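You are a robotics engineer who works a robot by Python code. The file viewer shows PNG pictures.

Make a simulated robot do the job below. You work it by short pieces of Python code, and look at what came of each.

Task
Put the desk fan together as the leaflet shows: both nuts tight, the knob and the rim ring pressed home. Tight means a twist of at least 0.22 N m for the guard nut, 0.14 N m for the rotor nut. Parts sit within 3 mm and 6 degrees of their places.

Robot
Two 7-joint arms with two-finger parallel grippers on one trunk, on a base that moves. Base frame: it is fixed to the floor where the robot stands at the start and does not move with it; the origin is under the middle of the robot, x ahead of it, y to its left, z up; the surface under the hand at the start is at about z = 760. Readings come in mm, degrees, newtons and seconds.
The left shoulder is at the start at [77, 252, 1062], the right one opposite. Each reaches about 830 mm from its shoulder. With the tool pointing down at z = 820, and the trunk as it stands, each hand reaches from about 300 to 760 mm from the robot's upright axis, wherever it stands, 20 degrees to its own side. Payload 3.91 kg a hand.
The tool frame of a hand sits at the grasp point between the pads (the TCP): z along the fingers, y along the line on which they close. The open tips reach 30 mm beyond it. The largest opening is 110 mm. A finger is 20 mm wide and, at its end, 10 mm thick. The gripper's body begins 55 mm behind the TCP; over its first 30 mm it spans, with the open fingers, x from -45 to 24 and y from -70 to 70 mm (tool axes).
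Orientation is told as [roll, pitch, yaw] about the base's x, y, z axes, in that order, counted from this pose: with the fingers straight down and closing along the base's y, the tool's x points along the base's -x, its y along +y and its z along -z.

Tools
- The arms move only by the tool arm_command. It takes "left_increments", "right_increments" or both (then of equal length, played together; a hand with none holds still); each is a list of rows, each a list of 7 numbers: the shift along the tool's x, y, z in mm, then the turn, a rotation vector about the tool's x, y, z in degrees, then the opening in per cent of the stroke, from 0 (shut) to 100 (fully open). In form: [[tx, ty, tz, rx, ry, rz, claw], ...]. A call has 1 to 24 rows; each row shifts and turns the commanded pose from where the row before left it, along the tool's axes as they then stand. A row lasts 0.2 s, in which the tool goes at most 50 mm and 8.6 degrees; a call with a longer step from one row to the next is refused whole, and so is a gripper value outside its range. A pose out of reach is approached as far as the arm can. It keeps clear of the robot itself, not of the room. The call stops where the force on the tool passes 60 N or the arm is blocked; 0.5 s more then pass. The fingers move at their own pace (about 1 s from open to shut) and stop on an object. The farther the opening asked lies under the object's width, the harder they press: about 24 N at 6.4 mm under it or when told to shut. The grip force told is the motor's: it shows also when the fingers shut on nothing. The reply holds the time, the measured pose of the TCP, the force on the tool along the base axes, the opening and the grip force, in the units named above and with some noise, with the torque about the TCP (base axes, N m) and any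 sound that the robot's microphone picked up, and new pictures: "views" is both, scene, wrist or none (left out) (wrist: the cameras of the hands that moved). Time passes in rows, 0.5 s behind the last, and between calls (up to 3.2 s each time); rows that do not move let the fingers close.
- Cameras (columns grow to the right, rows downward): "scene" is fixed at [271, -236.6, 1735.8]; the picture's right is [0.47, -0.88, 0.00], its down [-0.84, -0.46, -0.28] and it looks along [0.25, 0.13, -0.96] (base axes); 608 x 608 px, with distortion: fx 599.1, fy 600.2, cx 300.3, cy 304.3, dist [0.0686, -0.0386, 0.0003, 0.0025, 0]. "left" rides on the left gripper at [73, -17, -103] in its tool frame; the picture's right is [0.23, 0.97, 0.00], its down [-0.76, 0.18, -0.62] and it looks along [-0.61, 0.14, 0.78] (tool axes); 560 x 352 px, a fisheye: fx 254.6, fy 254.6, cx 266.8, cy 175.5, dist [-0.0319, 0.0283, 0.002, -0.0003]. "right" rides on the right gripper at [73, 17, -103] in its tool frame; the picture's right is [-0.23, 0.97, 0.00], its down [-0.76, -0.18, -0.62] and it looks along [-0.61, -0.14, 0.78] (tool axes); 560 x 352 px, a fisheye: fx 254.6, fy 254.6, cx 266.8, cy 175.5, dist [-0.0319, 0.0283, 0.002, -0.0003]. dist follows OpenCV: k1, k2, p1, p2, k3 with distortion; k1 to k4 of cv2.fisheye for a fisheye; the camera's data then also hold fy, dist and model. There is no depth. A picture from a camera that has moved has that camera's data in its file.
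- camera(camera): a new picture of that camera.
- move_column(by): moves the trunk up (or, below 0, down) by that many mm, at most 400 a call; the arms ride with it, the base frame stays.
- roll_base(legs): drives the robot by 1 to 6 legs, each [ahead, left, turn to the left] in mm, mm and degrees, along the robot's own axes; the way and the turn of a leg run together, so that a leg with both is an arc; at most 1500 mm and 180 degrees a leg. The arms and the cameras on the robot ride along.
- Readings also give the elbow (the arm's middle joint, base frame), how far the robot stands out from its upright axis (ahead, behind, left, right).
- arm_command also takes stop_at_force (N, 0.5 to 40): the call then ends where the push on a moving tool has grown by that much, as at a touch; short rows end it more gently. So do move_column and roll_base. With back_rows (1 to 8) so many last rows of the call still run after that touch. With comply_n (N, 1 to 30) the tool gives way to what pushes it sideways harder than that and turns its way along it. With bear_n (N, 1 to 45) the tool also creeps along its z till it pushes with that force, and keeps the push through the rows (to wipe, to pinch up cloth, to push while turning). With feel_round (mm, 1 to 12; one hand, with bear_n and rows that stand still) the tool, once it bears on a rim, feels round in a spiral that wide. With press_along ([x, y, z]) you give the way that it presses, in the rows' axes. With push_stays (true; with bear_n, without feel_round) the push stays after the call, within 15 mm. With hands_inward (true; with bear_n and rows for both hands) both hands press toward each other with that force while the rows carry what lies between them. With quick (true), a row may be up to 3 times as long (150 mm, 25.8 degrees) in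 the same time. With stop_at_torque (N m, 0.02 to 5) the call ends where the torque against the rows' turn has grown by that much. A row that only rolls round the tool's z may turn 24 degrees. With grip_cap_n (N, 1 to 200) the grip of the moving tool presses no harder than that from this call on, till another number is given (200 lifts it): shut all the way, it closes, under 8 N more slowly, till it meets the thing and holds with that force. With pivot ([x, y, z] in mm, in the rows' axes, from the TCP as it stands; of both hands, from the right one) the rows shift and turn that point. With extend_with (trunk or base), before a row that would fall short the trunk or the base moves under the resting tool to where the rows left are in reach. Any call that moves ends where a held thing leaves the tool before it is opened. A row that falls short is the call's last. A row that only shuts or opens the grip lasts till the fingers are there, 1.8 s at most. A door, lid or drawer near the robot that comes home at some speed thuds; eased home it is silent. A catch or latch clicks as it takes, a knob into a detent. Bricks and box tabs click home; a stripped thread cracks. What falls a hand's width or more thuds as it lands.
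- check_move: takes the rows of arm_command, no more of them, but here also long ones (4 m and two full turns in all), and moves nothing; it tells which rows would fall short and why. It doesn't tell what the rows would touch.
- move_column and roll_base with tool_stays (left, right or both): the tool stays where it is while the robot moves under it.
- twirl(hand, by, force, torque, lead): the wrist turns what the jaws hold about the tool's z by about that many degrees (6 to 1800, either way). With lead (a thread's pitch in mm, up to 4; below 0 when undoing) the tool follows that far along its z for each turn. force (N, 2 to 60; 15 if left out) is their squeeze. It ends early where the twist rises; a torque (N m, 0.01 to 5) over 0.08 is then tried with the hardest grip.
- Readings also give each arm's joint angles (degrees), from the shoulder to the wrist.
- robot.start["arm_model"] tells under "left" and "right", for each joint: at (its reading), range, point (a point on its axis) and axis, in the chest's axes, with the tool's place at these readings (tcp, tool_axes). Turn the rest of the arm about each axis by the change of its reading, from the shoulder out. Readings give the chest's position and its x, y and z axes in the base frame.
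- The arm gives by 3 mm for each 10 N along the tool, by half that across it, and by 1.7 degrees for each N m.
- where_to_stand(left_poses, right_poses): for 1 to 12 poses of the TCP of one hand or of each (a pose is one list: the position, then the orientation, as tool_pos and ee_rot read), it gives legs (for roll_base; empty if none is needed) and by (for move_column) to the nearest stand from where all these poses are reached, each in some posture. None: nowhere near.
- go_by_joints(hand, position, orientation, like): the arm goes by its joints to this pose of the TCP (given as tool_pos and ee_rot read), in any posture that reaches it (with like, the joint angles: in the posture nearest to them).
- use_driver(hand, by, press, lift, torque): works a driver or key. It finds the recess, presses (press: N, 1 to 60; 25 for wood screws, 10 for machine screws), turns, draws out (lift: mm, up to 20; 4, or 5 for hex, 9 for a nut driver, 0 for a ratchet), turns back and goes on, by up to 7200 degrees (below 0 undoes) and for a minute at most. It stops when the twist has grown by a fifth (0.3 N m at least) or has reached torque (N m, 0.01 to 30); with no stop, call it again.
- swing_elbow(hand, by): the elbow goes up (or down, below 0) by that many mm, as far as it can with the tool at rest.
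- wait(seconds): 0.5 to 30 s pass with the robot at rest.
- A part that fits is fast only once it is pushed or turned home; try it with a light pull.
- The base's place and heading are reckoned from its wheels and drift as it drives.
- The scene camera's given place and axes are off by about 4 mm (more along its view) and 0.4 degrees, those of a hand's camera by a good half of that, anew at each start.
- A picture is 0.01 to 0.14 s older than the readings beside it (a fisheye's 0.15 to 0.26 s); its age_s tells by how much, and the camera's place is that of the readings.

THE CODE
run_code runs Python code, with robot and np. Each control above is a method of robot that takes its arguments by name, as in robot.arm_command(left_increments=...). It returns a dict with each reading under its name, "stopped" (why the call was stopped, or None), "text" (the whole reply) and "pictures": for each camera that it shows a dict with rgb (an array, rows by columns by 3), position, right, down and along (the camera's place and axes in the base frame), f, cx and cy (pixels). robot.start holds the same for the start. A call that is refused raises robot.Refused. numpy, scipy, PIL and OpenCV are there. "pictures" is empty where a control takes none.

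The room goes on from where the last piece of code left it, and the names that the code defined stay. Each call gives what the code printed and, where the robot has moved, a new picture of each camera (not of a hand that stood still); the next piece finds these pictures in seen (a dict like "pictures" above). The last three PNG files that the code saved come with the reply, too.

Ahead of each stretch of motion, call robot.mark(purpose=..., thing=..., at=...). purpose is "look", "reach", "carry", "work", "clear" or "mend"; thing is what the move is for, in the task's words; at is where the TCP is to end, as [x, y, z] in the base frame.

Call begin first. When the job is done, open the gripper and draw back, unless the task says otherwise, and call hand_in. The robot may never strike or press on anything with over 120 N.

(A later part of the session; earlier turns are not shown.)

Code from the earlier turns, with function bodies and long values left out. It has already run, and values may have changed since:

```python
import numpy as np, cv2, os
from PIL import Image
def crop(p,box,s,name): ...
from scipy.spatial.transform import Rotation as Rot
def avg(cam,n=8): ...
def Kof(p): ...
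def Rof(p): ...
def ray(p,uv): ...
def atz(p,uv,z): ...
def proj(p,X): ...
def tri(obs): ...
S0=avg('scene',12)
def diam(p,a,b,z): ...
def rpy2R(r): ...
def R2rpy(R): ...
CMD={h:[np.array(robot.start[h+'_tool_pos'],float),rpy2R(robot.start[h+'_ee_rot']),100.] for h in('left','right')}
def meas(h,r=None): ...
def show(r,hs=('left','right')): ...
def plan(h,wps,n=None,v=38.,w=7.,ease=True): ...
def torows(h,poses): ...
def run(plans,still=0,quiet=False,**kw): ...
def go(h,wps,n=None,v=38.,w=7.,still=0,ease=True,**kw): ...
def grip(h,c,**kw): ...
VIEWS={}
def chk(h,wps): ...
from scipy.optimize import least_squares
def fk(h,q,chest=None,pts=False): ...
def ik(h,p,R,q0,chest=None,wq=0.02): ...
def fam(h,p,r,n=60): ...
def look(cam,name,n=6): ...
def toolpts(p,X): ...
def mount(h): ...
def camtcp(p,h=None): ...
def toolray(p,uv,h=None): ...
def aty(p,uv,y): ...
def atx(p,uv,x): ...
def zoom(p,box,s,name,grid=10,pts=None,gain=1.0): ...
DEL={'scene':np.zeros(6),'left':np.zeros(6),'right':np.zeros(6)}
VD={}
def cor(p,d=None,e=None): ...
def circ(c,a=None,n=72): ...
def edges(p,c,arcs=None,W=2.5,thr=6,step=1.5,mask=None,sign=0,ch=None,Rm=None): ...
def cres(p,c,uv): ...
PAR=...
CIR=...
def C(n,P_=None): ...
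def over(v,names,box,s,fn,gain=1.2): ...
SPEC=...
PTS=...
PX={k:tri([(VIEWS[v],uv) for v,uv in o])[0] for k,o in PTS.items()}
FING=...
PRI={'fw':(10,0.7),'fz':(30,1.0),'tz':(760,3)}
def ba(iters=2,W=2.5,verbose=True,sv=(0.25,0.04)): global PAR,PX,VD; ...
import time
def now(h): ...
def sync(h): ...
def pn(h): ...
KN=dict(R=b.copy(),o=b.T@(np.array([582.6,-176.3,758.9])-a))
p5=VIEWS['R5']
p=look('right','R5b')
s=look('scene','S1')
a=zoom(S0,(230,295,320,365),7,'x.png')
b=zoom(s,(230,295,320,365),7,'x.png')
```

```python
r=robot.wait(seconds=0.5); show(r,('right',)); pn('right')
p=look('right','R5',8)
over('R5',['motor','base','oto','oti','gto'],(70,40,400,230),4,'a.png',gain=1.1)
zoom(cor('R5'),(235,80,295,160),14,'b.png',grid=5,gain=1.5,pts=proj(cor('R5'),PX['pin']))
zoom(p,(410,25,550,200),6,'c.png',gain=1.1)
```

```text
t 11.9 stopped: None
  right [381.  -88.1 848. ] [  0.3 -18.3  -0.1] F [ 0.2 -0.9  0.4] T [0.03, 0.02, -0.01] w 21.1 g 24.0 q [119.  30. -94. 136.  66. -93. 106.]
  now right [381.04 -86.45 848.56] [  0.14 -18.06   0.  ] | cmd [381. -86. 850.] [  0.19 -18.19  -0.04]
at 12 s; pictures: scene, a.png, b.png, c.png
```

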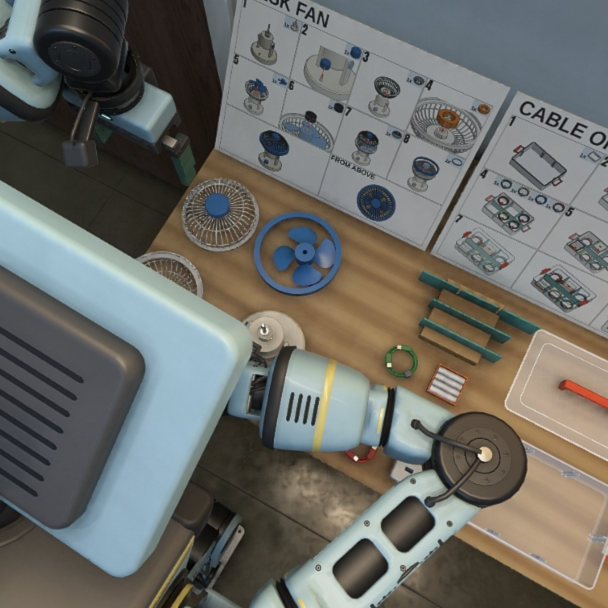

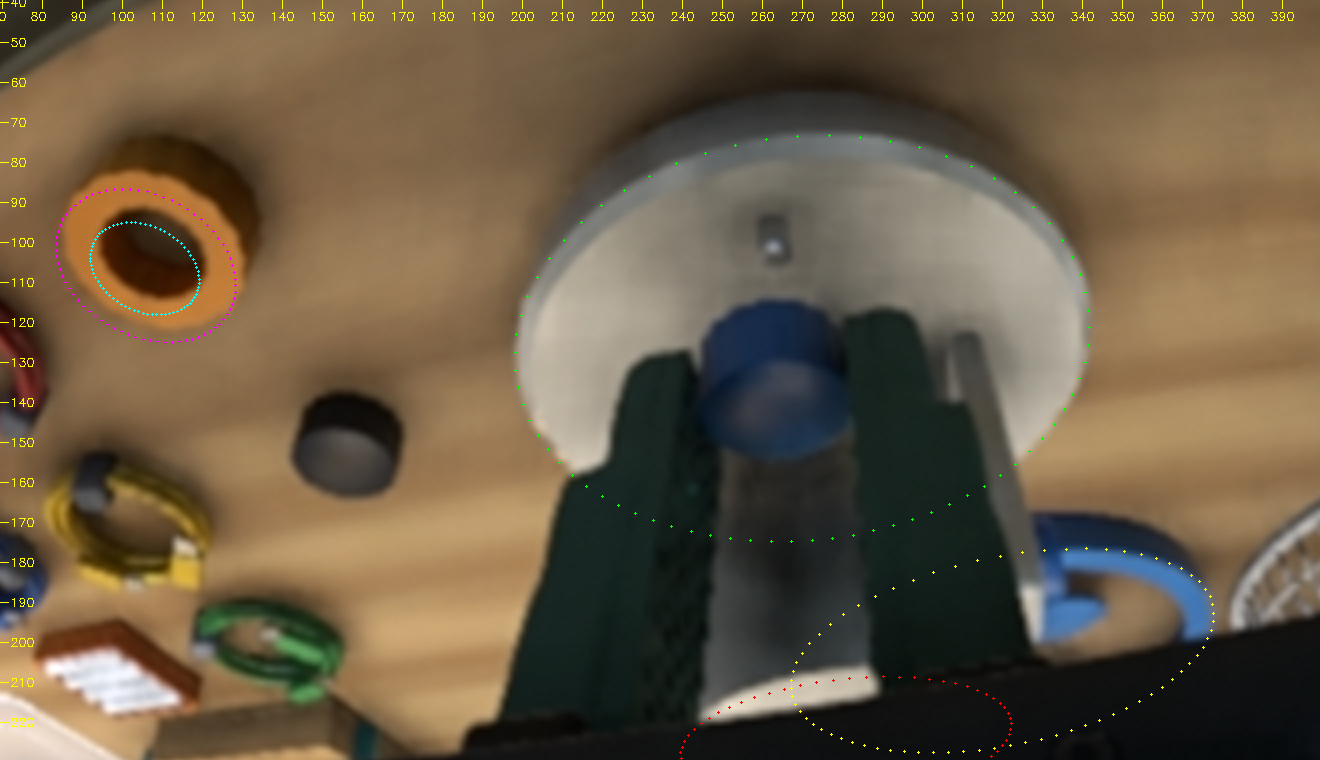

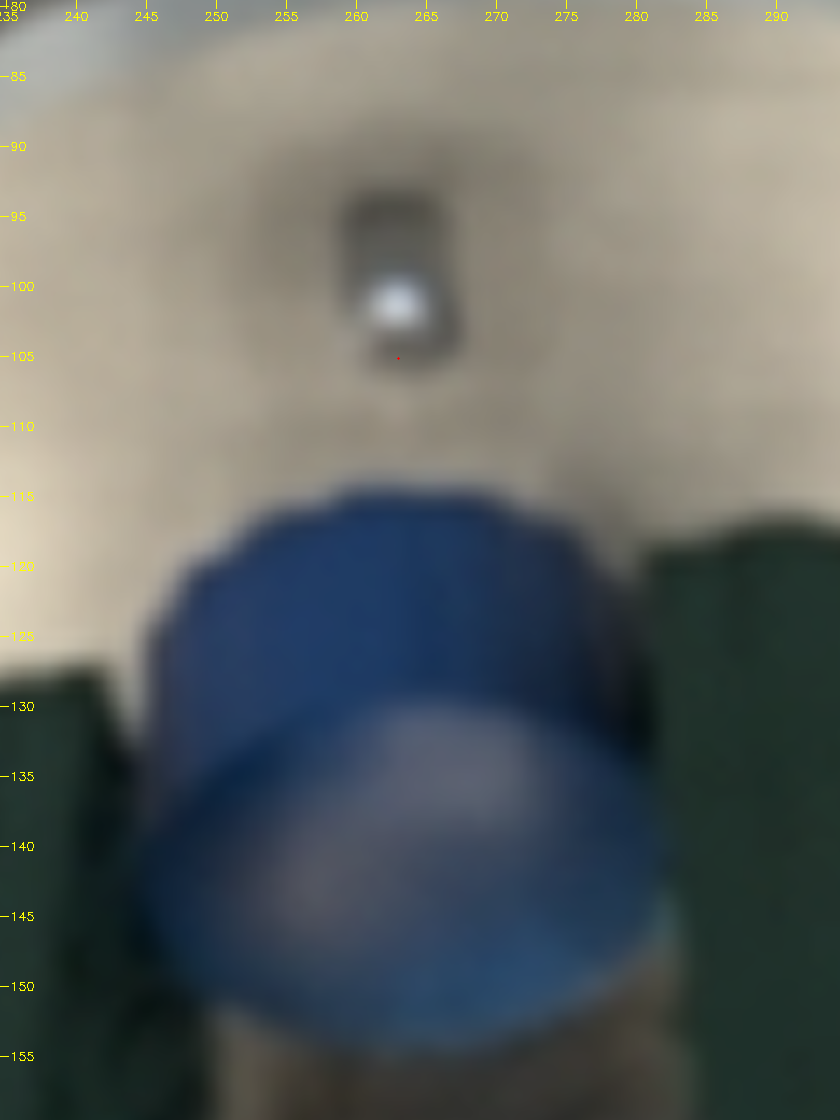

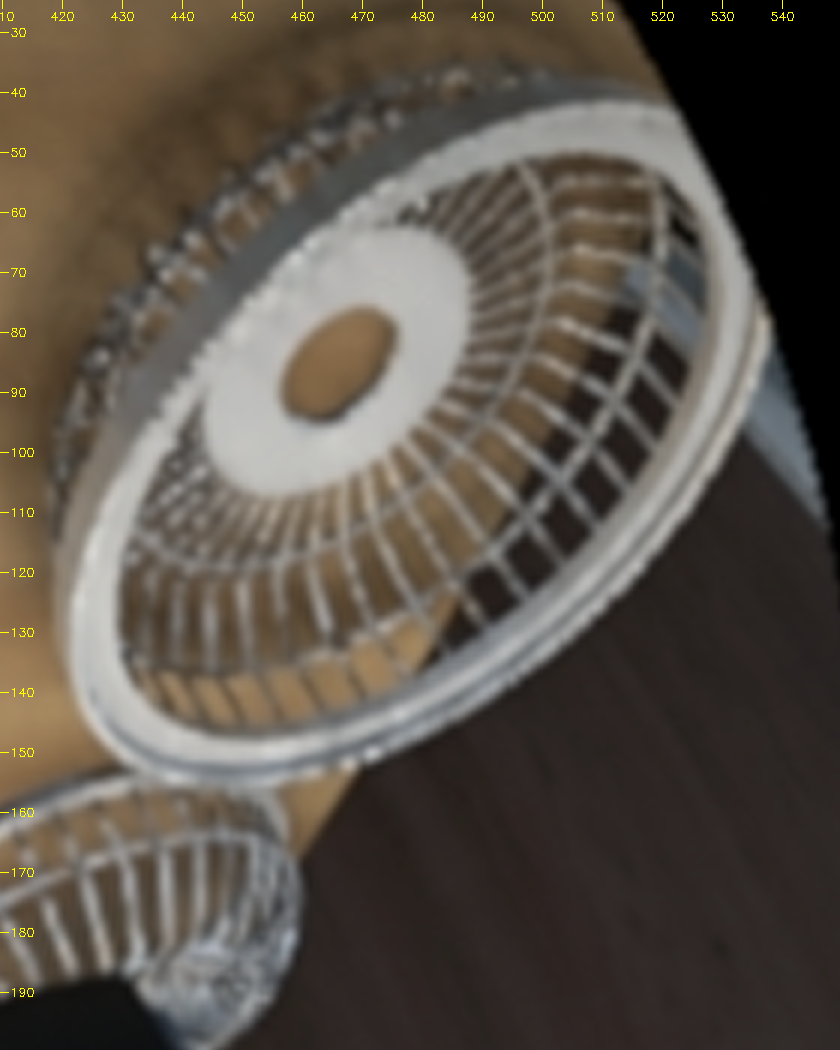

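```python
def camrays(p,uv): return ray(p,uv)@Rof(p)
def ba(iters=2,W=2.5,verbose=True,free=None):
    global PAR,PX,VD
    for it in range(iters):
        E=[(v,n,edges(cor(v),C(n),a,W=W if it==0 else 1.5)) for v,n,a in SPEC]; E=[(v,n,camrays(VIEWS[v],uv)) for v,n,uv in E if len(uv)>2]
        PO=[(k,v,camrays(VIEWS[v],uv)[0]) for k,o in PTS.items() for v,uv in o]
        FO=[(VIEWS[v]['cam'],camrays(VIEWS[v],uv)[0],sx,y) for v,uv,(sx,y) in FING]
        pk=list(PAR); xk=list(PX); va=sorted({v for v,_,_ in E}|{v for _,v,_ in PO}); vs=[v for v in va if VIEWS[v]['cam']!='scene']; cams=list(DEL)
        B={v:(np.array(VIEWS[v]['position']),Rof(VIEWS[v]),VIEWS[v]['cam'],VIEWS[v]['f']) for v in va}; MO={h:mount(h) for h in('left','right')}
        x0=np.r_[[PAR[k] for k in pk],np.ravel([PX[k] for k in xk]),np.ravel([DEL[c] for c in cams]),np.ravel([VD.get(v,np.zeros(6)) for v in vs])]
        def un(x):
            i=len(pk);P_=dict(zip(pk,x[:i])); X=dict(zip(xk,x[i:i+3*len(xk)].reshape(-1,3))); i+=3*len(xk); D=dict(zip(cams,x[i:i+18].reshape(3,6))); V=dict(zip(vs,x[i+18:].reshape(-1,6))); return P_,X,D,V
        def ap(o,R,d): return o+R@d[:3],R@cv2.Rodrigues(np.radians(d[3:]))[0]
        def f(x,parts=False):
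            P_,X,D,V=un(x); G={v:ap(b[0],b[1],D[b[2]]+V.get(v,0)) for v,b in B.items()}; rs=[]
            for v,n,dc in E:
                o,R=G[v]; c=C(n,P_); d=dc@R.T; Y=o[:2]+d[:,:2]*((c[2]-o[2])/d[:,2])[:,None]-c[:2]; e=Y/np.hypot(Y[:,0],Y[:,1])[:,None]
                qx,qy=(c[:2]+c[3]*e-o[:2]).T; qz=c[2]-o[2]; nx,ny,nz=-qz*e[:,0],-qz*e[:,1],qx*e[:,0]+qy*e[:,1]
                rs.append(B[v][3]*(nx*d[:,0]+ny*d[:,1]+nz*d[:,2])/np.sqrt(nx*nx+ny*ny+nz*nz))
            if parts: return rs
            out=[np.sign(r)*np.sqrt(2*(np.sqrt(1+(r/0.3)**2)-1))*min(1,np.sqrt(6/len(r))) for r in rs]
            for k,v,dc in PO:
                o,R=G[v]; u=(X[k]-o)@R; out.append(B[v][3]*(u/np.linalg.norm(u)-dc)/0.4)
            for c,dc,sx,y in FO:
                o,R=ap(*MO[c],D[c]); u=(np.array([sx*P_['fw'],y,P_['fz']])-o)@R; out.append(254*(u/np.linalg.norm(u)-dc)/1.0)
            for c in cams:
                s=(2.5,0.25) if c=='scene' else (1.4,0.15); out.append(D[c]/np.repeat(s,3)/np.array([1,1,2 if c=='scene' else 1,1,1,1]))
            for v in vs: out.append(V[v]/np.repeat(SV.get(v,(0.25,0.04)),3))
            out.append([(P_[k]-m)/s for k,(m,s) in PRI.items()]); out.append((x-x0)[:len(pk)]/30)
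            return np.concatenate(out)
        s=least_squares(f,x0,max_nfev=15); PAR,PX,D,V=un(s.x); DEL.update(D); VD.update(V)
    sd=np.sqrt(np.diag(np.linalg.pinv(s.jac.T@s.jac)))
    if verbose:
        print('cost',s.cost); print(' '.join('%s=%.1f(%.1f)'%(k,v,e) for (k,v),e in zip(PAR.items(),sd))); print(PX); print(DEL); print(VD)
        print([(v,n,len(r),round(float(np.median(r)),2),round(float(np.std(r)),2)) for (v,n,_),r in zip(E,f(s.x,True)) if np.std(r)>0.4 or abs(np.median(r))>0.25])
SV={'R1':(0.6,0.1),'R2':(1.2,0.15),'R3':(0.4,0.06)}
R5=cor('R5')
print('orange',tri([(cor('S0'),(311.2,421.4)),(R5,(108.2,102.2))]),'black',tri([(cor('S0'),(330.6,379)),(R5,(155.5,154.7))]))
print('rear hole',tri([(cor('R0'),(485.3,36.5)),(R5,(466,85.3))]))
PAR.update(oz=773.,nx=435.,ny=-203.,nz=772.,nr=14.,b2z=783.,b2r=56.,ax=428.,ay=113.,az=761.,ahr=13.,apr=29.,arz=800.,aro=71.,ari=62.,afz=797.)
CIR.update(obot=('ox','oy','tz','oro'),ntop=('nx','ny','nz','nr'),nbot=('nx','ny','tz','nr'),bbot=('bx','by','tz','br'),btop=('bx','by','b2z','b2r'),ahole=('ax','ay','az','ahr'),aplate=('ax','ay','az','apr'),arim=('ax','ay','arz','aro'),ain=('ax','ay','afz','ari'))
over('R5',['oto','oti','obot','ntop','nbot','bbot','btop'],(70,40,360,180),4,'a.png',gain=1.1)
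over('R5',['ahole','aplate','arim','ain'],(410,25,550,170),6,'b.png',gain=1.1)
over('L0',['ahole','aplate','arim','ain'],(225,0,335,50),9,'c.png',gain=1.1)
```

```text
orange (array([ 361.81, -206.52,  770.08]), [0.2, 0.2]) black (array([ 435.81, -202.41,  770.29]), [0.3, 0.3])
rear hole (array([425.43, 113.69, 760.53]), [0.4, 0.4])
at 12 s; pictures: a.png, b.png, c.png
```

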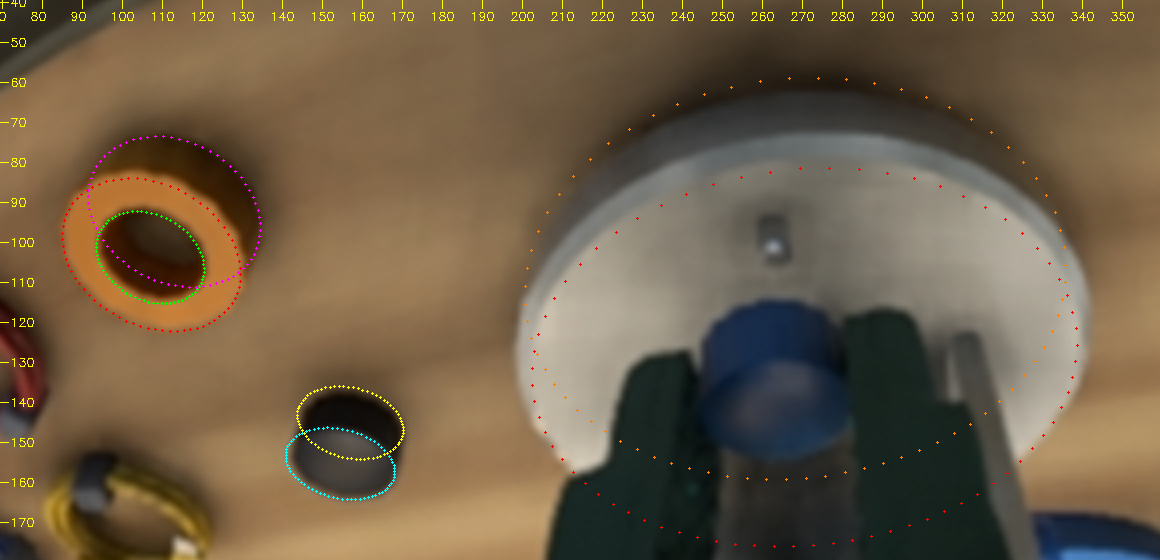

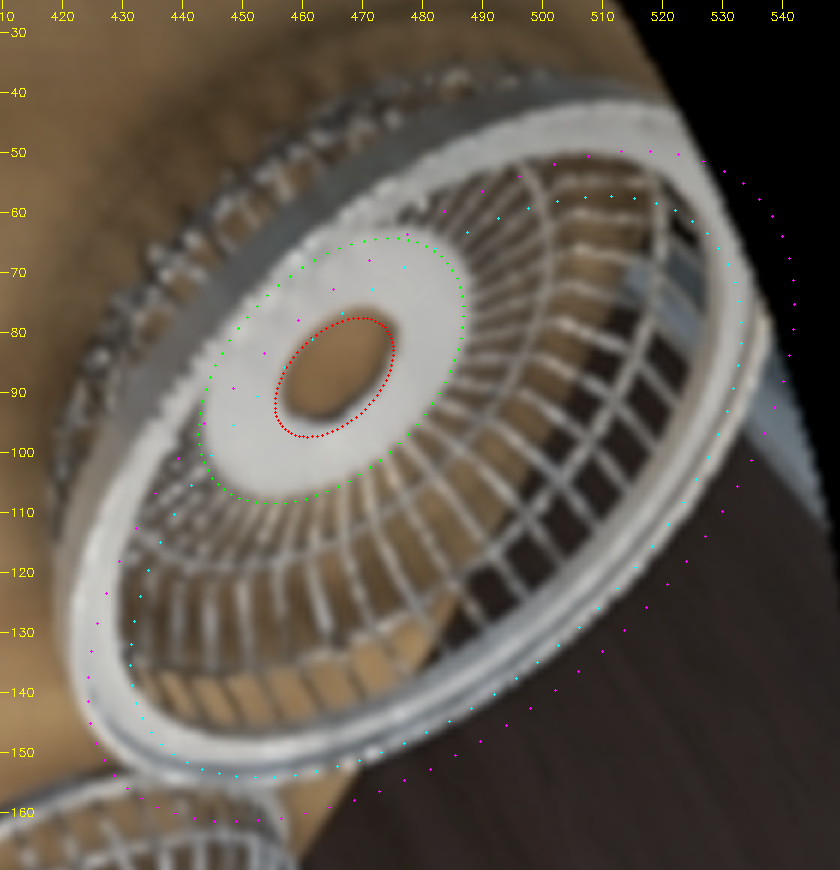

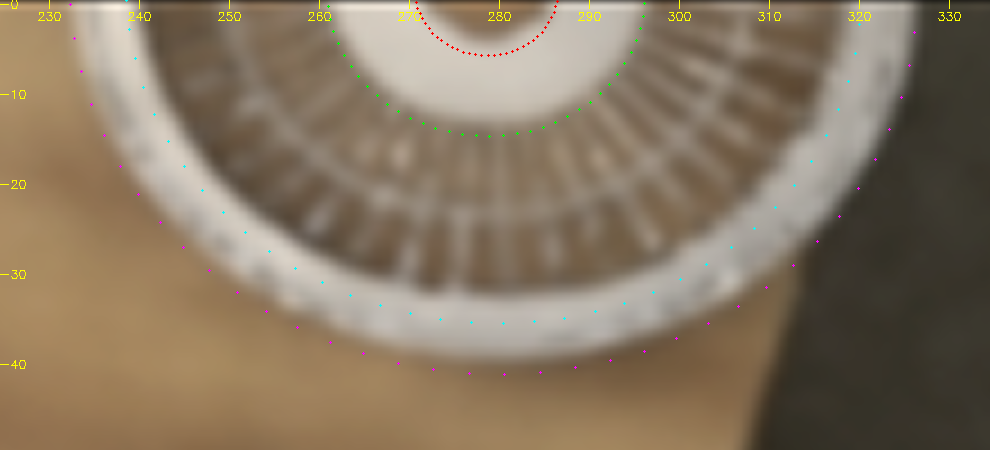

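```python
PAR.update(oz=771.5,nx=435.8,ny=-202.4,nz=770.8,b2z=782.,ax=425.5,ay=113.7,az=761.,arz=792.,afz=788.,ari=61.,aro=71.)
SPEC=[s for s in SPEC if s[1]!='cap']
SPEC+=[('R5','oto',None),('R5','oti',None),('R5','obot',[(100,190)]),('R5','ntop',None),('R5','nbot',[(110,190)]),('S0','ntop',[(-80,100)]),('R5','base',[(80,270)]),('R5','btop',[(110,250)]),('R5','motor',[(150,215)]),('R5','gto',[(60,150)]),
('R5','ahole',[(150,330)]),('R5','aplate',[(-30,170)]),('R0','aplate',[(-30,200)]),('R0','ahole',None),('L0','aplate',[(-60,60)]),('L0','ain',[(-70,70)]),('L0','arim',[(-70,70)]),('R5','ain',[(130,330)]),('R5','arim',[(-30,100)]),('R0','ain',[(150,350)]),('R0','arim',[(-20,60)]),('S0','arim',[(-60,20)]),('S0','ain',[(-60,20)]),
('R3','ktop',None),('R3','gto',None),('R3','gti',[(-40,200)]),('R3','gbo',[(170,270)]),('R3','hub',[(120,300)])]
PTS['pin']=[('S0',(253.2,366.7)),('R5',(263.3,102.6))]
t=time.time(); ba(3,W=3); print(time.time()-t)
over('R5',['oto','oti','obot','ntop','nbot','base','btop','motor'],(70,40,360,230),4,'a.png',gain=1.1)
over('R5',['ahole','aplate','arim','ain'],(410,25,550,170),6,'b.png',gain=1.1)
R5=cor('R5'); print('pin foot',atz(R5,(262.8,96.3),PAR['b2z']))
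```

```text
cost 80.96680106460917
kx=580.9(0.6) ky=-176.4(0.4) kz=772.0(0.7) kr=10.6(0.1) tz=760.1(0.7) gx=601.3(0.6) gy=-50.5(0.4) gz=773.4(0.7) gro=74.8(0.1) gri=65.0(0.1) hx=603.1(0.6) hy=-63.3(0.4) hz=785.3(0.7) hr=17.0(0.1) cx=599.6(30.0) cy=103.9(30.0) cz=811.0(30.0) cr=20.1(30.0) bx=433.8(0.5) by=-87.4(0.3) mz=859.4(0.7) mr=27.1(0.1) bz=778.5(0.8) br=59.8(0.1) ox=361.2(0.5) oy=-205.7(0.4) oz=772.7(0.7) oro=20.7(0.1) ori=12.1(0.1) fw=9.5(0.2) fz=29.2(0.7) nx=436.1(0.5) ny=-202.2(0.4) nz=771.9(0.8) nr=13.5(0.1) b2z=781.6(0.9) b2r=56.8(0.3) ax=424.6(0.6) ay=112.0(0.5) az=762.4(0.8) ahr=12.7(0.2) apr=29.3(0.2) arz=795.0(0.8) aro=71.8(0.2) ari=61.4(0.2) afz=791.4(0.8)
{'hole': array([602.88, -63.38, 785.  ]), 'pin': array([391.02, -85.43, 788.88])}
{'scene': array([ 1.22, -1.75,  5.19, -0.07, -0.16, -0.04]), 'left': array([ 0.43, -0.21,  0.24, -0.12,  0.13,  0.05]), 'right': array([ 0.53, -1.04,  1.45,  0.  ,  0.25, -0.31])}
{'L0': array([ 0.07,  0.06,  0.04, -0.01,  0.01,  0.  ]), 'R0': array([ 0.12, -0.16, -0.08,  0.02,  0.02, -0.04]), 'R1': array([-0.32, -0.02, -0.34, -0.06,  0.04,  0.07]), 'R2': array([-0.59,  0.75, -1.24,  0.  ,  0.01, -0.04]), 'R3': array([-0.55, -0.47,  0.64,  0.03, -0.07, -0.04]), 'R5': array([ 0.07,  0.26, -0.07, -0.02,  0.01,  0.03])}
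[]
28.049858808517456
pin foot [391.23 -85.43 781.6 ]
at 12 s; pictures: a.png, b.png
```

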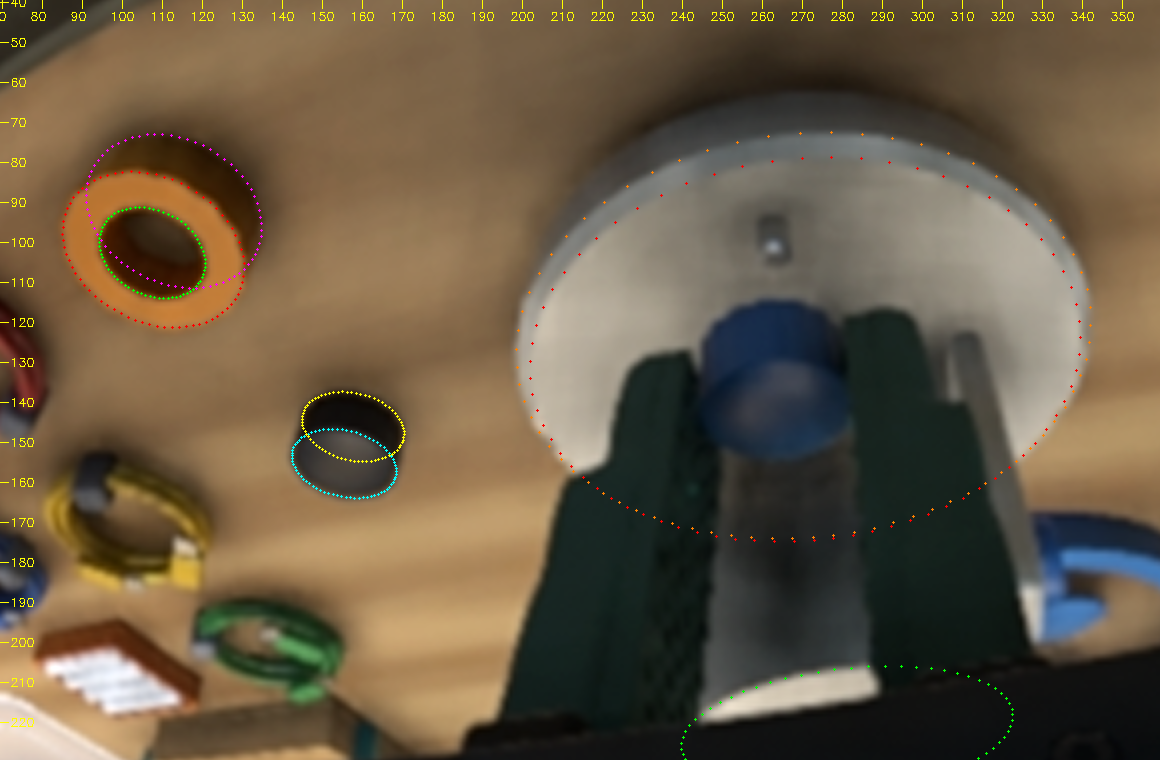

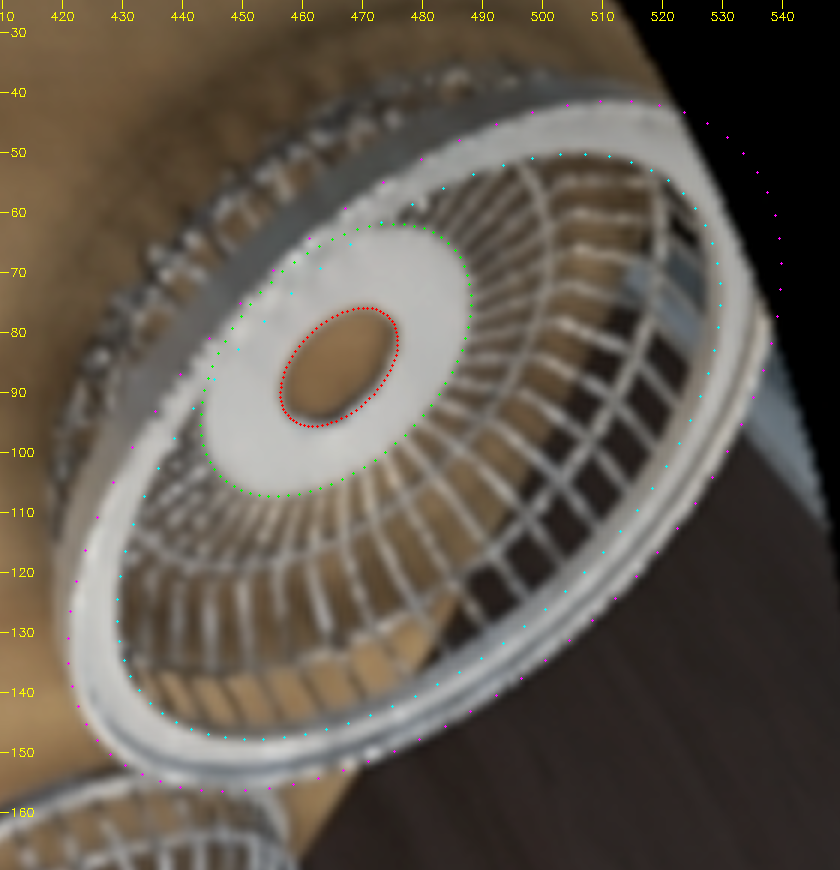

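```python
def fitc(p,cs,x0,W=2.5,iters=3,verbose=True,thr=6):
    """cs: function x-> list of (circle, arcs)"""
    x=np.array(x0,float)
    for it in range(iters):
        E=[edges(p,c,a,W=W if it==0 else 1.5,thr=thr) for c,a in cs(x)]
        f=lambda x:np.concatenate([cres(p,c,uv) for (c,a),uv in zip(cs(x),E) if len(uv)>1])
        s=least_squares(f,x,loss='soft_l1',f_scale=0.3); x=s.x
    if verbose: print('fit',x,'n',[len(e) for e in E],'rms',round(float(np.std(f(x))),2))
    return x
cs=lambda x:[((x[0],x[1],815.0,10.8),[(120,240)]),((x[0]+x[2],x[1]+x[3],827.,10.8),[(-55,55),(130,230)])]
x=fitc(R5,cs,[388,-86.5,0,0]); zoom(R5,(235,80,295,160),12,'a.png',grid=5,gain=1.5,pts=[proj(R5,circ(c)) for c,a in cs(x)]+[proj(R5,circ((391.1,-85.4,781.6,2.6),n=16)),proj(R5,circ((391.1,-85.4,789.5,2.6),n=16))])
a,b=now('right'); print(a, 'offset',np.r_[x[:2],815]-a)
```

```text
fit [388.56 -86.86   0.29  -0.24] n [22, 36] rms 0.34
[381.04 -86.45 848.56] offset [  7.51  -0.42 -33.56]
at 12 s; pictures: a.png
```

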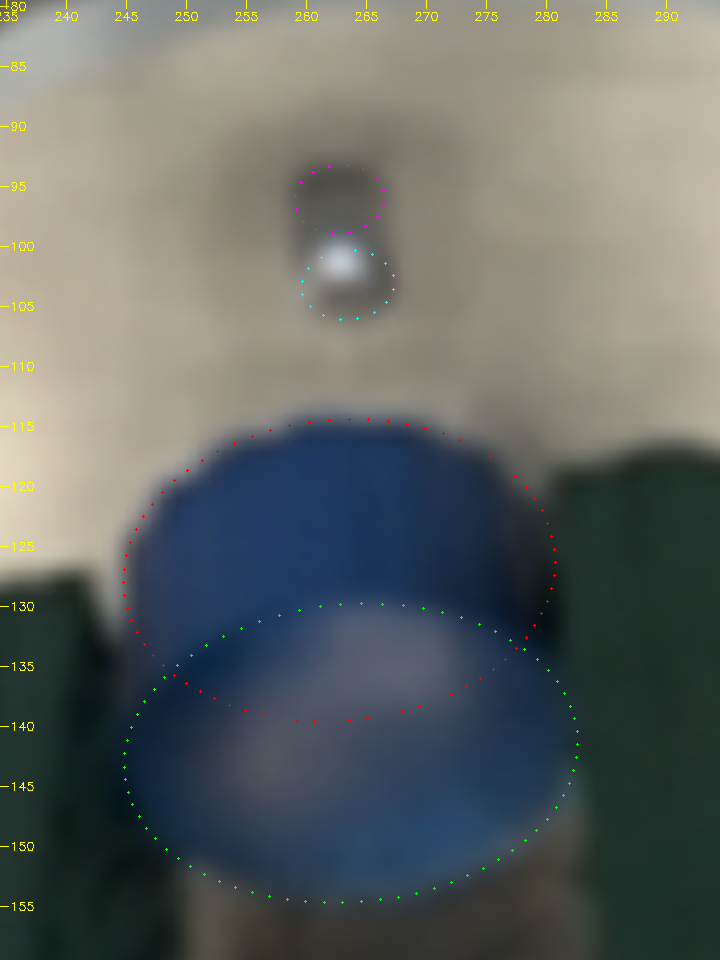

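```python
sync('right')
r=go('right',[((383.6,-85.0,827.5),None,None)],n=4,still=1); pn('right')
p=look('right','R6',8); R6=cor('R6'); a,b=now('right'); z=a[2]-33.56
cs=lambda x:[((x[0],x[1],z,10.8),[(120,240)]),((x[0]+0.29,x[1]-0.24,z+12,10.8),[(-55,55),(130,230)])]
x=fitc(R6,cs,[a[0]+7.5,a[1]-0.4]); 
xb=fitc(R6,lambda x:[((x[0],x[1],PAR['bz'],PAR['br']),[(80,270)]),((x[0],x[1],PAR['b2z'],PAR['b2r']),[(110,250)])],[PAR['bx'],PAR['by']])
zoom(R6,(235,90,295,160),12,'a.png',grid=5,gain=1.5,pts=[proj(R6,circ(c)) for c,a in cs(x)]+[proj(R6,circ((391.1,-85.4,781.6,2.6),n=16)),proj(R6,circ((391.1,-85.4,789.5,2.6),n=16))])
```

```text
t 12.9 stopped: None
  right [382.6 -87.5 828.1] [  0.3 -18.3  -0.1] F [-0.6  0.1 -0.5] T [0.03, 0.0, -0.01] w 21.1 g 24.2 q [116.  30. -96. 135.  63. -92. 106.]
  > right joints allow a turn about the tool's z of: [80.0, -300.0]
  now right [383.8  -84.75 827.38] [  0.17 -18.13  -0.15] | cmd [383.6 -85.  827.5] [  0.14 -18.06   0.  ]
fit [390.73 -85.18] n [22, 34] rms 0.31
fit [432.25 -86.63] n [138, 67] rms 0.53
at 13 s; pictures: scene, right, a.png
```

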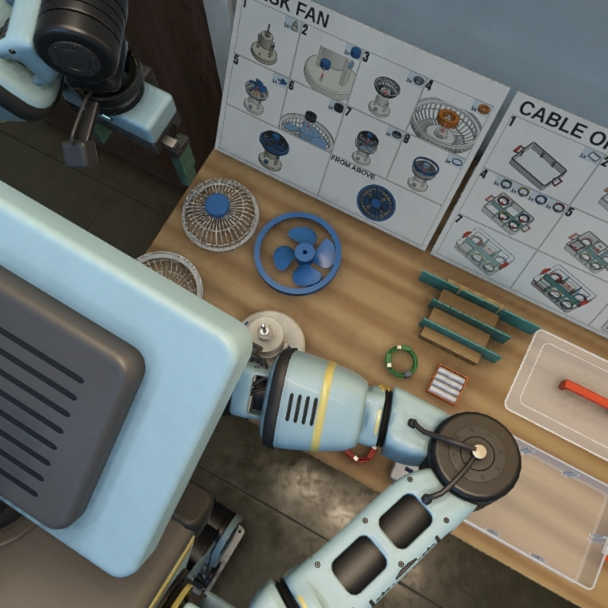

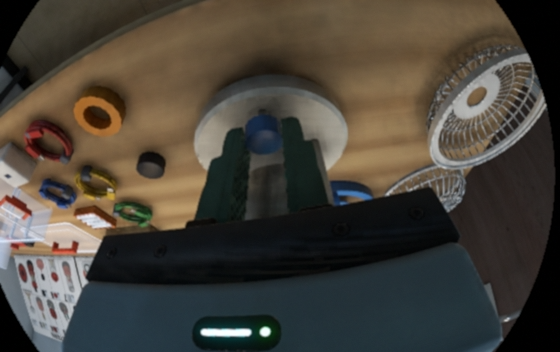

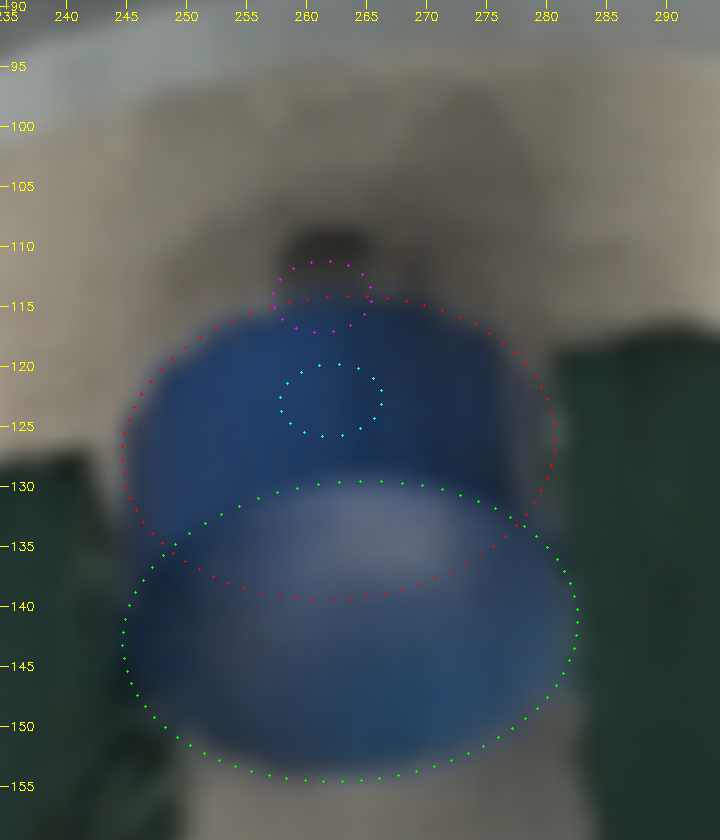

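```python
def locate(name,items,W=3,sp=3.,sr=0.15,verbose=True):
    p=VIEWS[name]; e=np.zeros(6)
    for it in range(3):
        q=cor(p,None,e); E=[(C(n) if isinstance(n,str) else n,edges(q,C(n) if isinstance(n,str) else n,a,W=W if it==0 else 1.5)) for n,a in items]; E=[x for x in E if len(x[1])>2]
        def f(e):
            q=cor(p,None,e); rs=[cres(q,c,uv) for c,uv in E]
            return np.concatenate([np.sign(r)*np.sqrt(2*(np.sqrt(1+(r/0.3)**2)-1))*min(1,np.sqrt(6/len(r))) for r in rs]+[e/np.repeat((sp,sr),3)])
        s=least_squares(f,e); e=s.x
    VD[name]=e; R=Rof(p); a,b=camtcp(p); dR=R@Rot.from_rotvec(np.radians(e[3:])).as_matrix()@R.T
    t=np.array(p['position'])+R@e[:3]+dR@(a-np.array(p['position']))
    if verbose: print(name,'shift',R@e[:3],'rot',R@e[3:],'tcp',t,'vs cam',a,'vs read',p['tcp'],'cost',round(s.cost,1))
    return t
it5=[('oto',None),('oti',None),('ntop',None),('base',[(80,270)]),('btop',[(110,250)]),('ahole',[(150,330)]),('aplate',[(-30,170)]),('ain',[(130,330)])]
locate('R5',it5);locate('R6',it5)
```

```text
R5 shift [0.09 0.11 0.3 ] rot [ 0.01 -0.02 -0.02] tcp [381.15 -86.36 848.89] vs cam [381.04 -86.45 848.56] vs read [381.  -88.1 848. ] cost 8.9
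R6 shift [ 0.05 -0.72  2.84] rot [-0.06  0.1   0.13] tcp [383.75 -85.34 830.07] vs cam [383.8  -84.75 827.38] vs read [382.6 -87.5 828.1] cost 10.5
at 13 s; pictures: none, as the robot has not moved
```

```python
robot.mark(purpose='work',thing='knob',at=[383.6,-85,815.5])
p0=CMD['right'][0].copy()
r=go('right',[(p0+[0,0,-13.5],None,None)],n=7,ease=False,stop_at_force=6); pn('right')
```

```text
t 14.7 stopped: None
  right [383.7 -87.2 813.6] [  0.2 -18.4   0. ] F [ 2.3 -0.7  1.2] T [-0.02, -0.08, 0.0] w 21.1 g 23.9 q [115.  29. -97. 134.  60. -92. 106.]
  > right joints allow a turn about the tool's z of: [80.0, -300.0]
  now right [383.81 -83.91 814.49] [  0.2  -18.37  -0.15] | cmd [383.6 -85.  814. ] [  0.14 -18.06   0.  ]
at 15 s; pictures: scene, right
```

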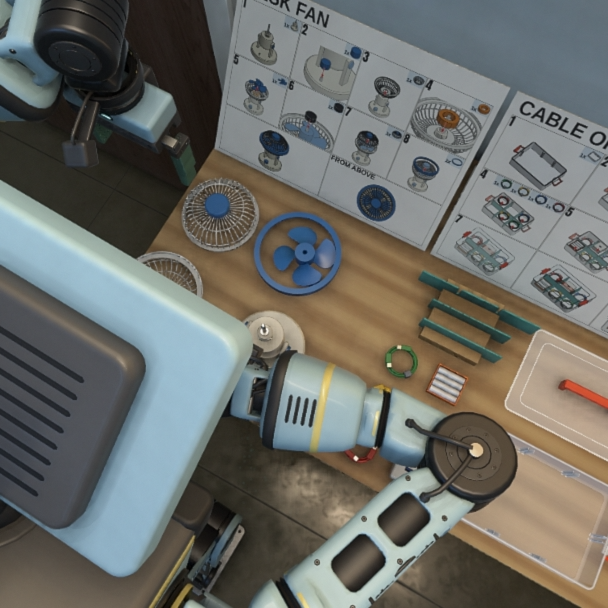

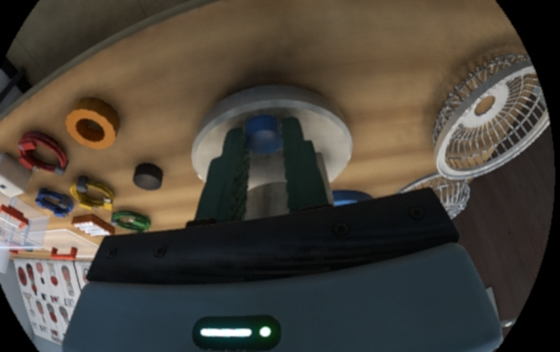

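```python
p=look('right','R7',8); t=locate('R7',it5[:5]+it5[5:]); R7=cor('R7'); z=t[2]-33.56
cs=lambda x:[((x[0],x[1],z,10.8),[(120,240)]),((x[0]+x[2],x[1]+x[3],z+12,10.8),[(-55,55),(130,230)])]
x=fitc(R7,cs,[t[0]+7.5,t[1]-0.4,0,0],thr=3); print(z)
a=zoom(R7,(225,95,305,165),8,'a.png',grid=5,gain=1.8,pts=[proj(R7,circ(c)) for c,a in cs(x)])
b=zoom(R6,(225,95,305,165),8,'a.png',grid=5,gain=1.8); Image.fromarray(np.hstack([a,b])).save('a.png')
```

```text
R7 shift [ 0.6  -1.23  2.15] rot [-0.08  0.07  0.04] tcp [384.33 -85.17 816.54] vs cam [383.81 -83.91 814.49] vs read [383.7 -87.2 813.6] cost 14.0
fit [391.4  -85.57   0.34  -0.15] n [22, 34] rms 0.46
782.9823780299826
at 15 s; pictures: a.png
```

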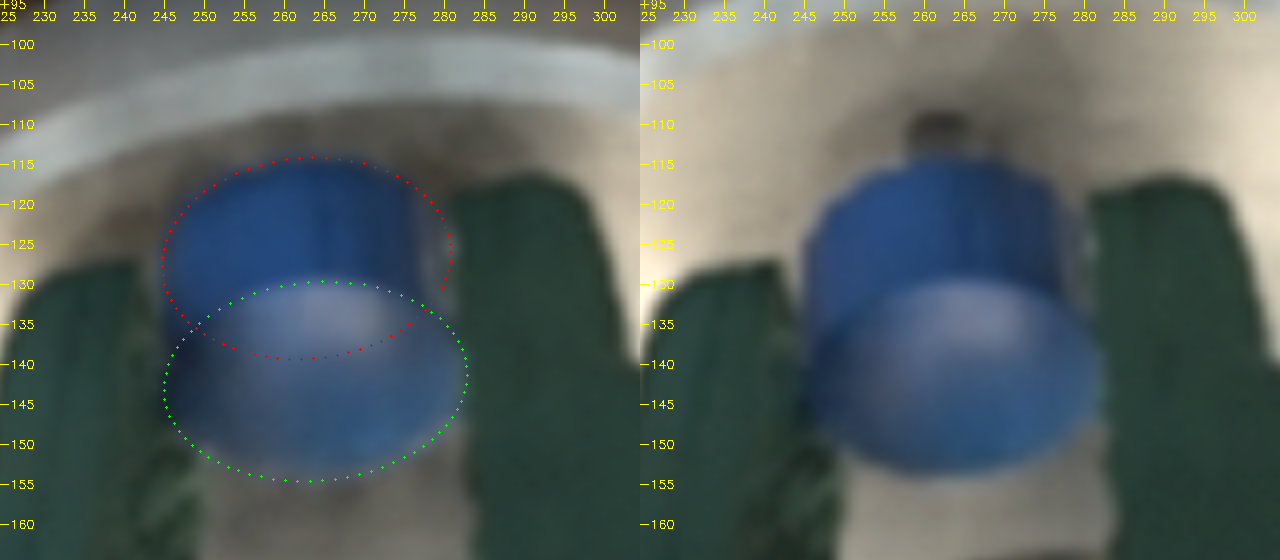

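```python
def hold(h,n,**kw):
    p,R,c=CMD[h]; return run({h:[(p,R,c)]*n},**kw)
def down(h): return [float(v) for v in CMD[h][1].T@np.array([0,0,-1.])]
r=hold('right',7,bear_n=20,press_along=down('right')); pn('right'); print(r['text'])
p=look('right','R8',8); t=locate('R8',it5); R8=cor('R8')
a=zoom(R8,(225,95,305,165),8,'a.png',grid=5,gain=1.8)
b=zoom(R7,(225,95,305,165),8,'a.png',grid=5,gain=1.8); Image.fromarray(np.hstack([a,b])).save('a.png')
```

```text
t 16.3 stopped: None
  right [383.6 -87.2 813.1] [  0.2 -18.8  -0.2] F [ 1.8 -3.3 19.7] T [-0.11, -0.17, 0.01] w 21.1 g 23.7 q [115.  29. -97. 135.  59. -92. 106.]
  > right joints allow a turn about the tool's z of: [80.0, -310.0]
  > heard: snap
  now right [383.35 -85.23 814.87] [  0.06 -18.89  -0.25] | cmd [383.35 -85.23 814.87] [  0.06 -18.89  -0.25]
clock: 16.3
left_tool_pos: [517.2, 111.6, 1107.7]
left_ee_rot: [0.0, 0.0, 0.0]
left_force: [-0.3, 0.4, -0.3]
left_mean force: [0.18, 0.04, 0.19]
left_ft_torque: [0.0, 0.01, -0.01]
left_gripper_width: 109.8
left_grip_force: 0.0
left_joint angles: [139.0, 22.5, -72.9, 83.3, 104.0, -114.5, 66.3]
left_elbow: [379.3, 351.3, 1163.8]
right_tool_pos: [383.6, -87.2, 813.1]
right_ee_rot: [0.2, -18.8, -0.2]
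right_force: [1.8, -3.3, 19.7]
right_mean force: [2.28, -3.23, 17.54]
right_ft_torque: [-0.11, -0.17, 0.01]
right_gripper_width: 21.1
right_grip_force: 23.7
right_joint angles: [114.6, 29.3, -97.3, 134.6, 59.2, -92.1, 106.4]
right_elbow: [379.4, -389.3, 1016.2]
right joints allow a turn about the tool's z of: [80.0, -310.0]
trunk travel left (down, up): [-325.0, 189.0]
robot x, y, heading: [0.3, 3.2, 0.2]
stands out: [565.0, 312.0, 428.0, 453.0]
chest position: [59.0, -0.1, 1072.6]
chest axes: [[0.8457, 0.0, -0.5337], [0.0, 1.0, 0.0001], [0.5337, -0.0001, 0.8457]]
heard: snap
R8 shift [ 0.91 -0.04  0.15] rot [0.03 0.1  0.09] tcp [384.17 -85.07 814.83] vs cam [383.35 -85.23 814.87] vs read [383.6 -87.2 813.1] cost 16.3
at 16 s; pictures: scene, a.png
```

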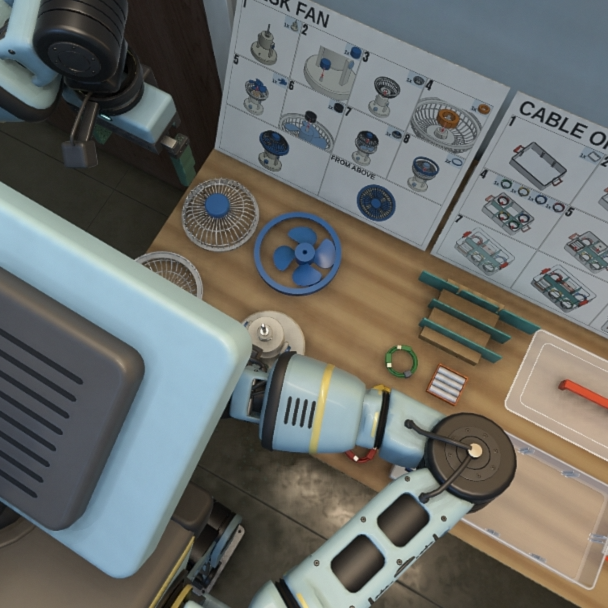

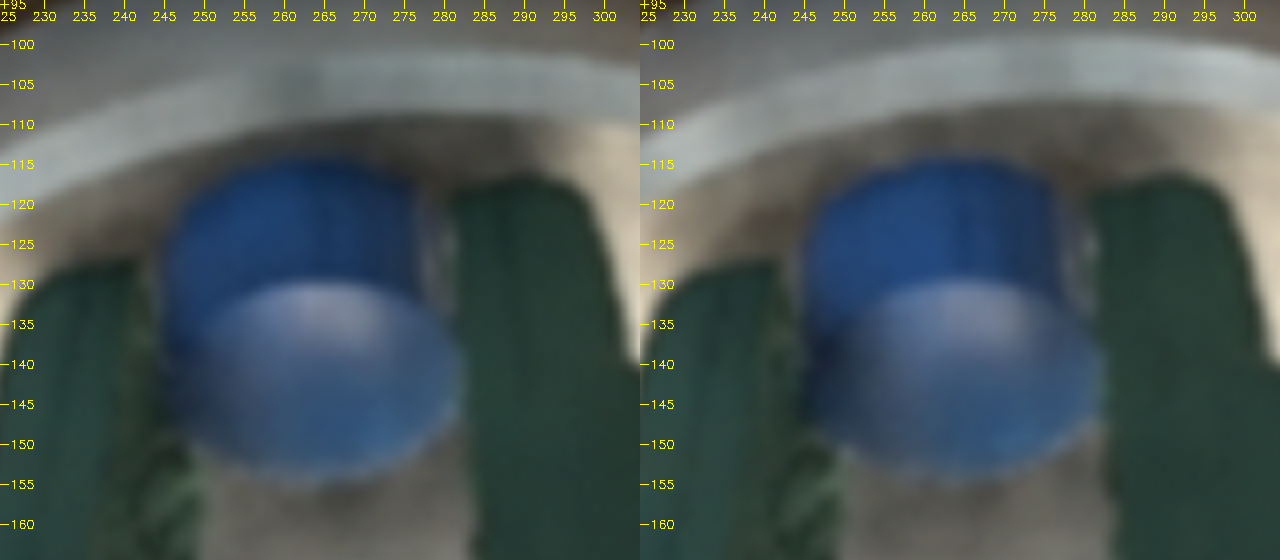

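```python
robot.mark(purpose='clear',thing='knob',at=[365,-275,900])
sync('right'); p0=CMD['right'][0].copy()
r=grip('right',31)
r=go('right',[(p0+[-6,0,28],None,34),((372,-150,872),(0,-14,8),45),((365,-275,900),(0,0,35),55)],still=1); pn('right')
robot.wait(seconds=0.5)
p=look('right','R9',8); s=look('scene','S2')
zoom(cor('R9'),(200,0,520,230),4,'a.png',pts=[proj(cor('R9'),circ(C(n))) for n in('base','motor','oto','ntop')]+[proj(cor('R9'),circ((391.1,-85.4,793.5,10.7)))])
```

```text
t 17.8 stopped: None
  right [384.  -87.3 813.6] [  0.2 -18.8  -0.2] F [ 0.7 -0.4  0. ] T [0.02, 0.01, 0.02] w 34.2 g 0.1 q [115.  29. -97. 135.  59. -92. 106.]
  > right joints allow a turn about the tool's z of: [80.0, -300.0]
t 20.0 stopped: None
  right [ 365.8 -276.3  891. ] [ 0.6  0.5 35.3] F [0.7 0.4 1. ] T [0.01, 0.01, 0.04] w 62.9 g 0.0 q [123.  68. -86. 137.  94. -93.  33.]
  > right joints allow a turn about the tool's z of: [140.0, -200.0]
  now right [ 366.48 -274.34  892.66] [ 0.66  0.52 35.23] | cmd [ 365. -275.  900.] [ 0.  0. 35.]
at 21 s; pictures: scene, right, a.png
```

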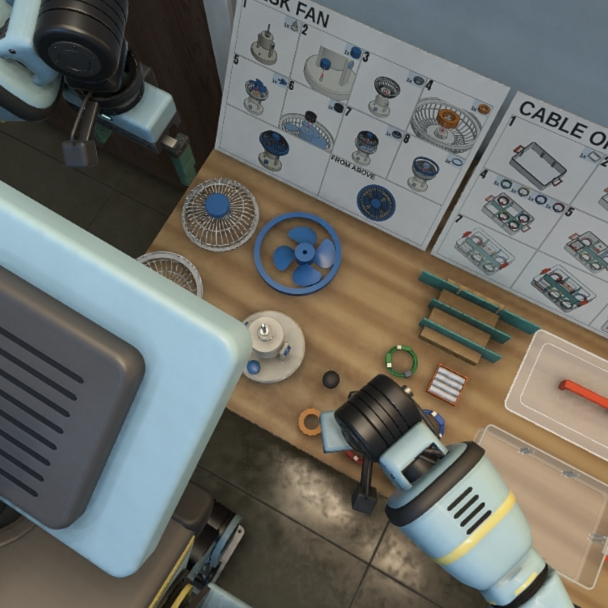

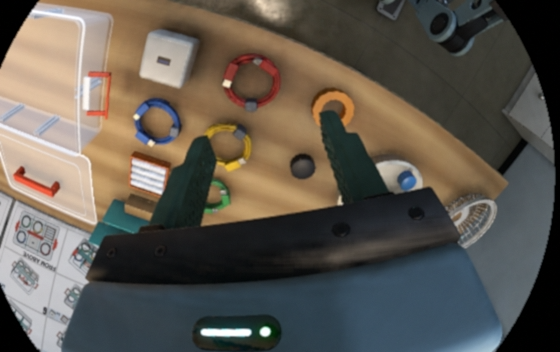

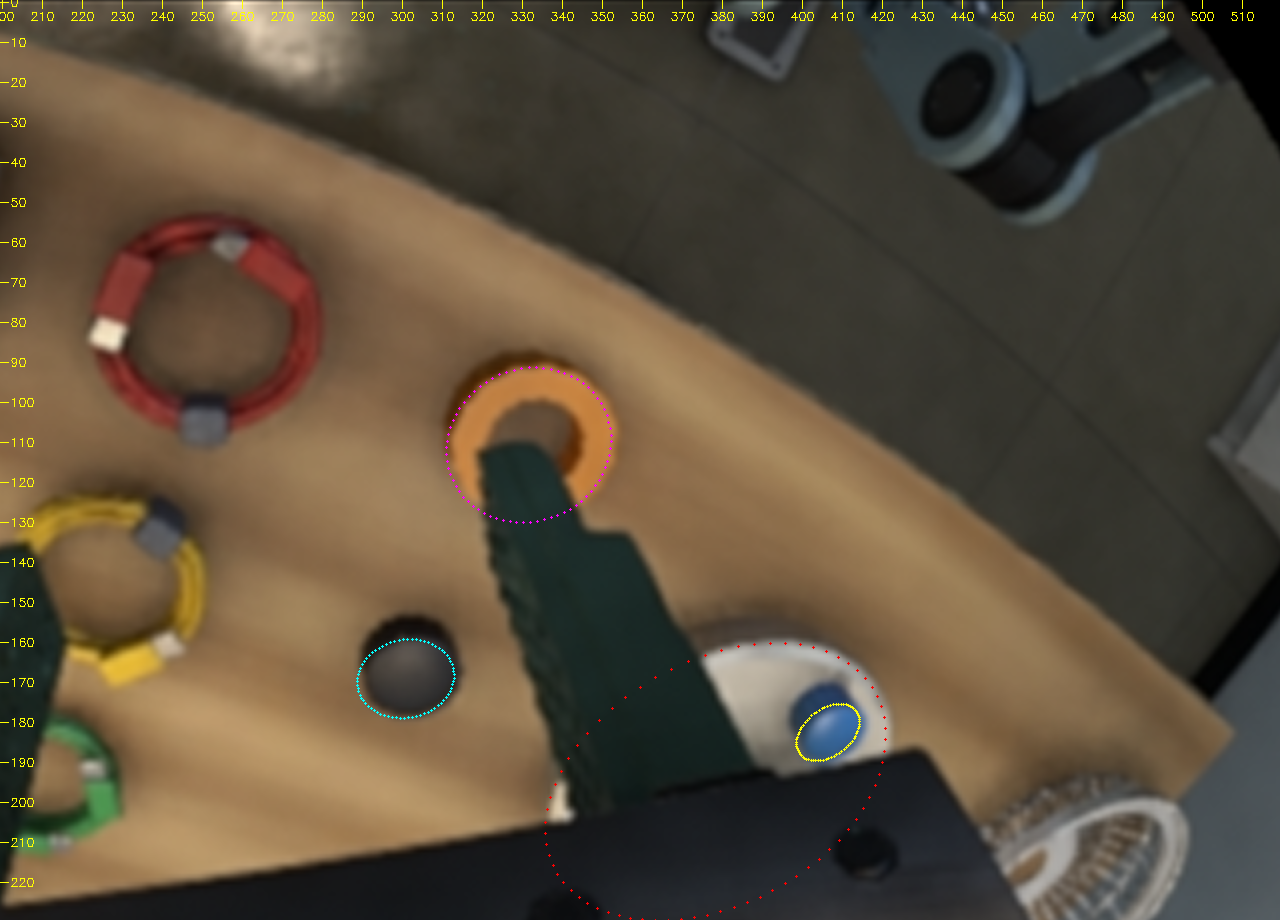

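```python
sync('left')
chk('left',[((424.6,178.2,870),(0,0,0),24),((424.6,178.2,813),None,None),((424.6,178.2,985),None,None),((433.8,-21,985),None,None),((433.8,-21,912),None,None)])
robot.mark(purpose='reach',thing='rear guard',at=[424.6,178.2,813])
r=go('left',[((450,165,960),(0,0,0),45),((424.6,178.2,865),None,23)]); robot.wait(seconds=0.5); pn('left')
p=look('left','L1',8)
over('L1',['ahole','aplate','arim','ain'],(40,0,330,210),4,'a.png',gain=1.1)
over('L1',['base','motor','btop'],(0,0,200,210),5,'b.png',gain=1.1)
```

```text
every row is in reach
t 23.2 stopped: None
  left [423.1 176.8 864.6] [ 0.1 -0.1  0. ] F [ 0.3 -0.1  0.3] T [0.02, 0.0, 0.0] w 25.0 g 0.0 q [126.  46. -95. 124.  90. -86.  78.]
  > left joints allow a turn about the tool's z of: [250.0, -90.0]
  now left [421.27 176.68 866.04] [0.09 0.07 0.01] | cmd [424.6 178.2 865. ] [0. 0. 0.]
at 24 s; pictures: scene, left, a.png, b.png
```

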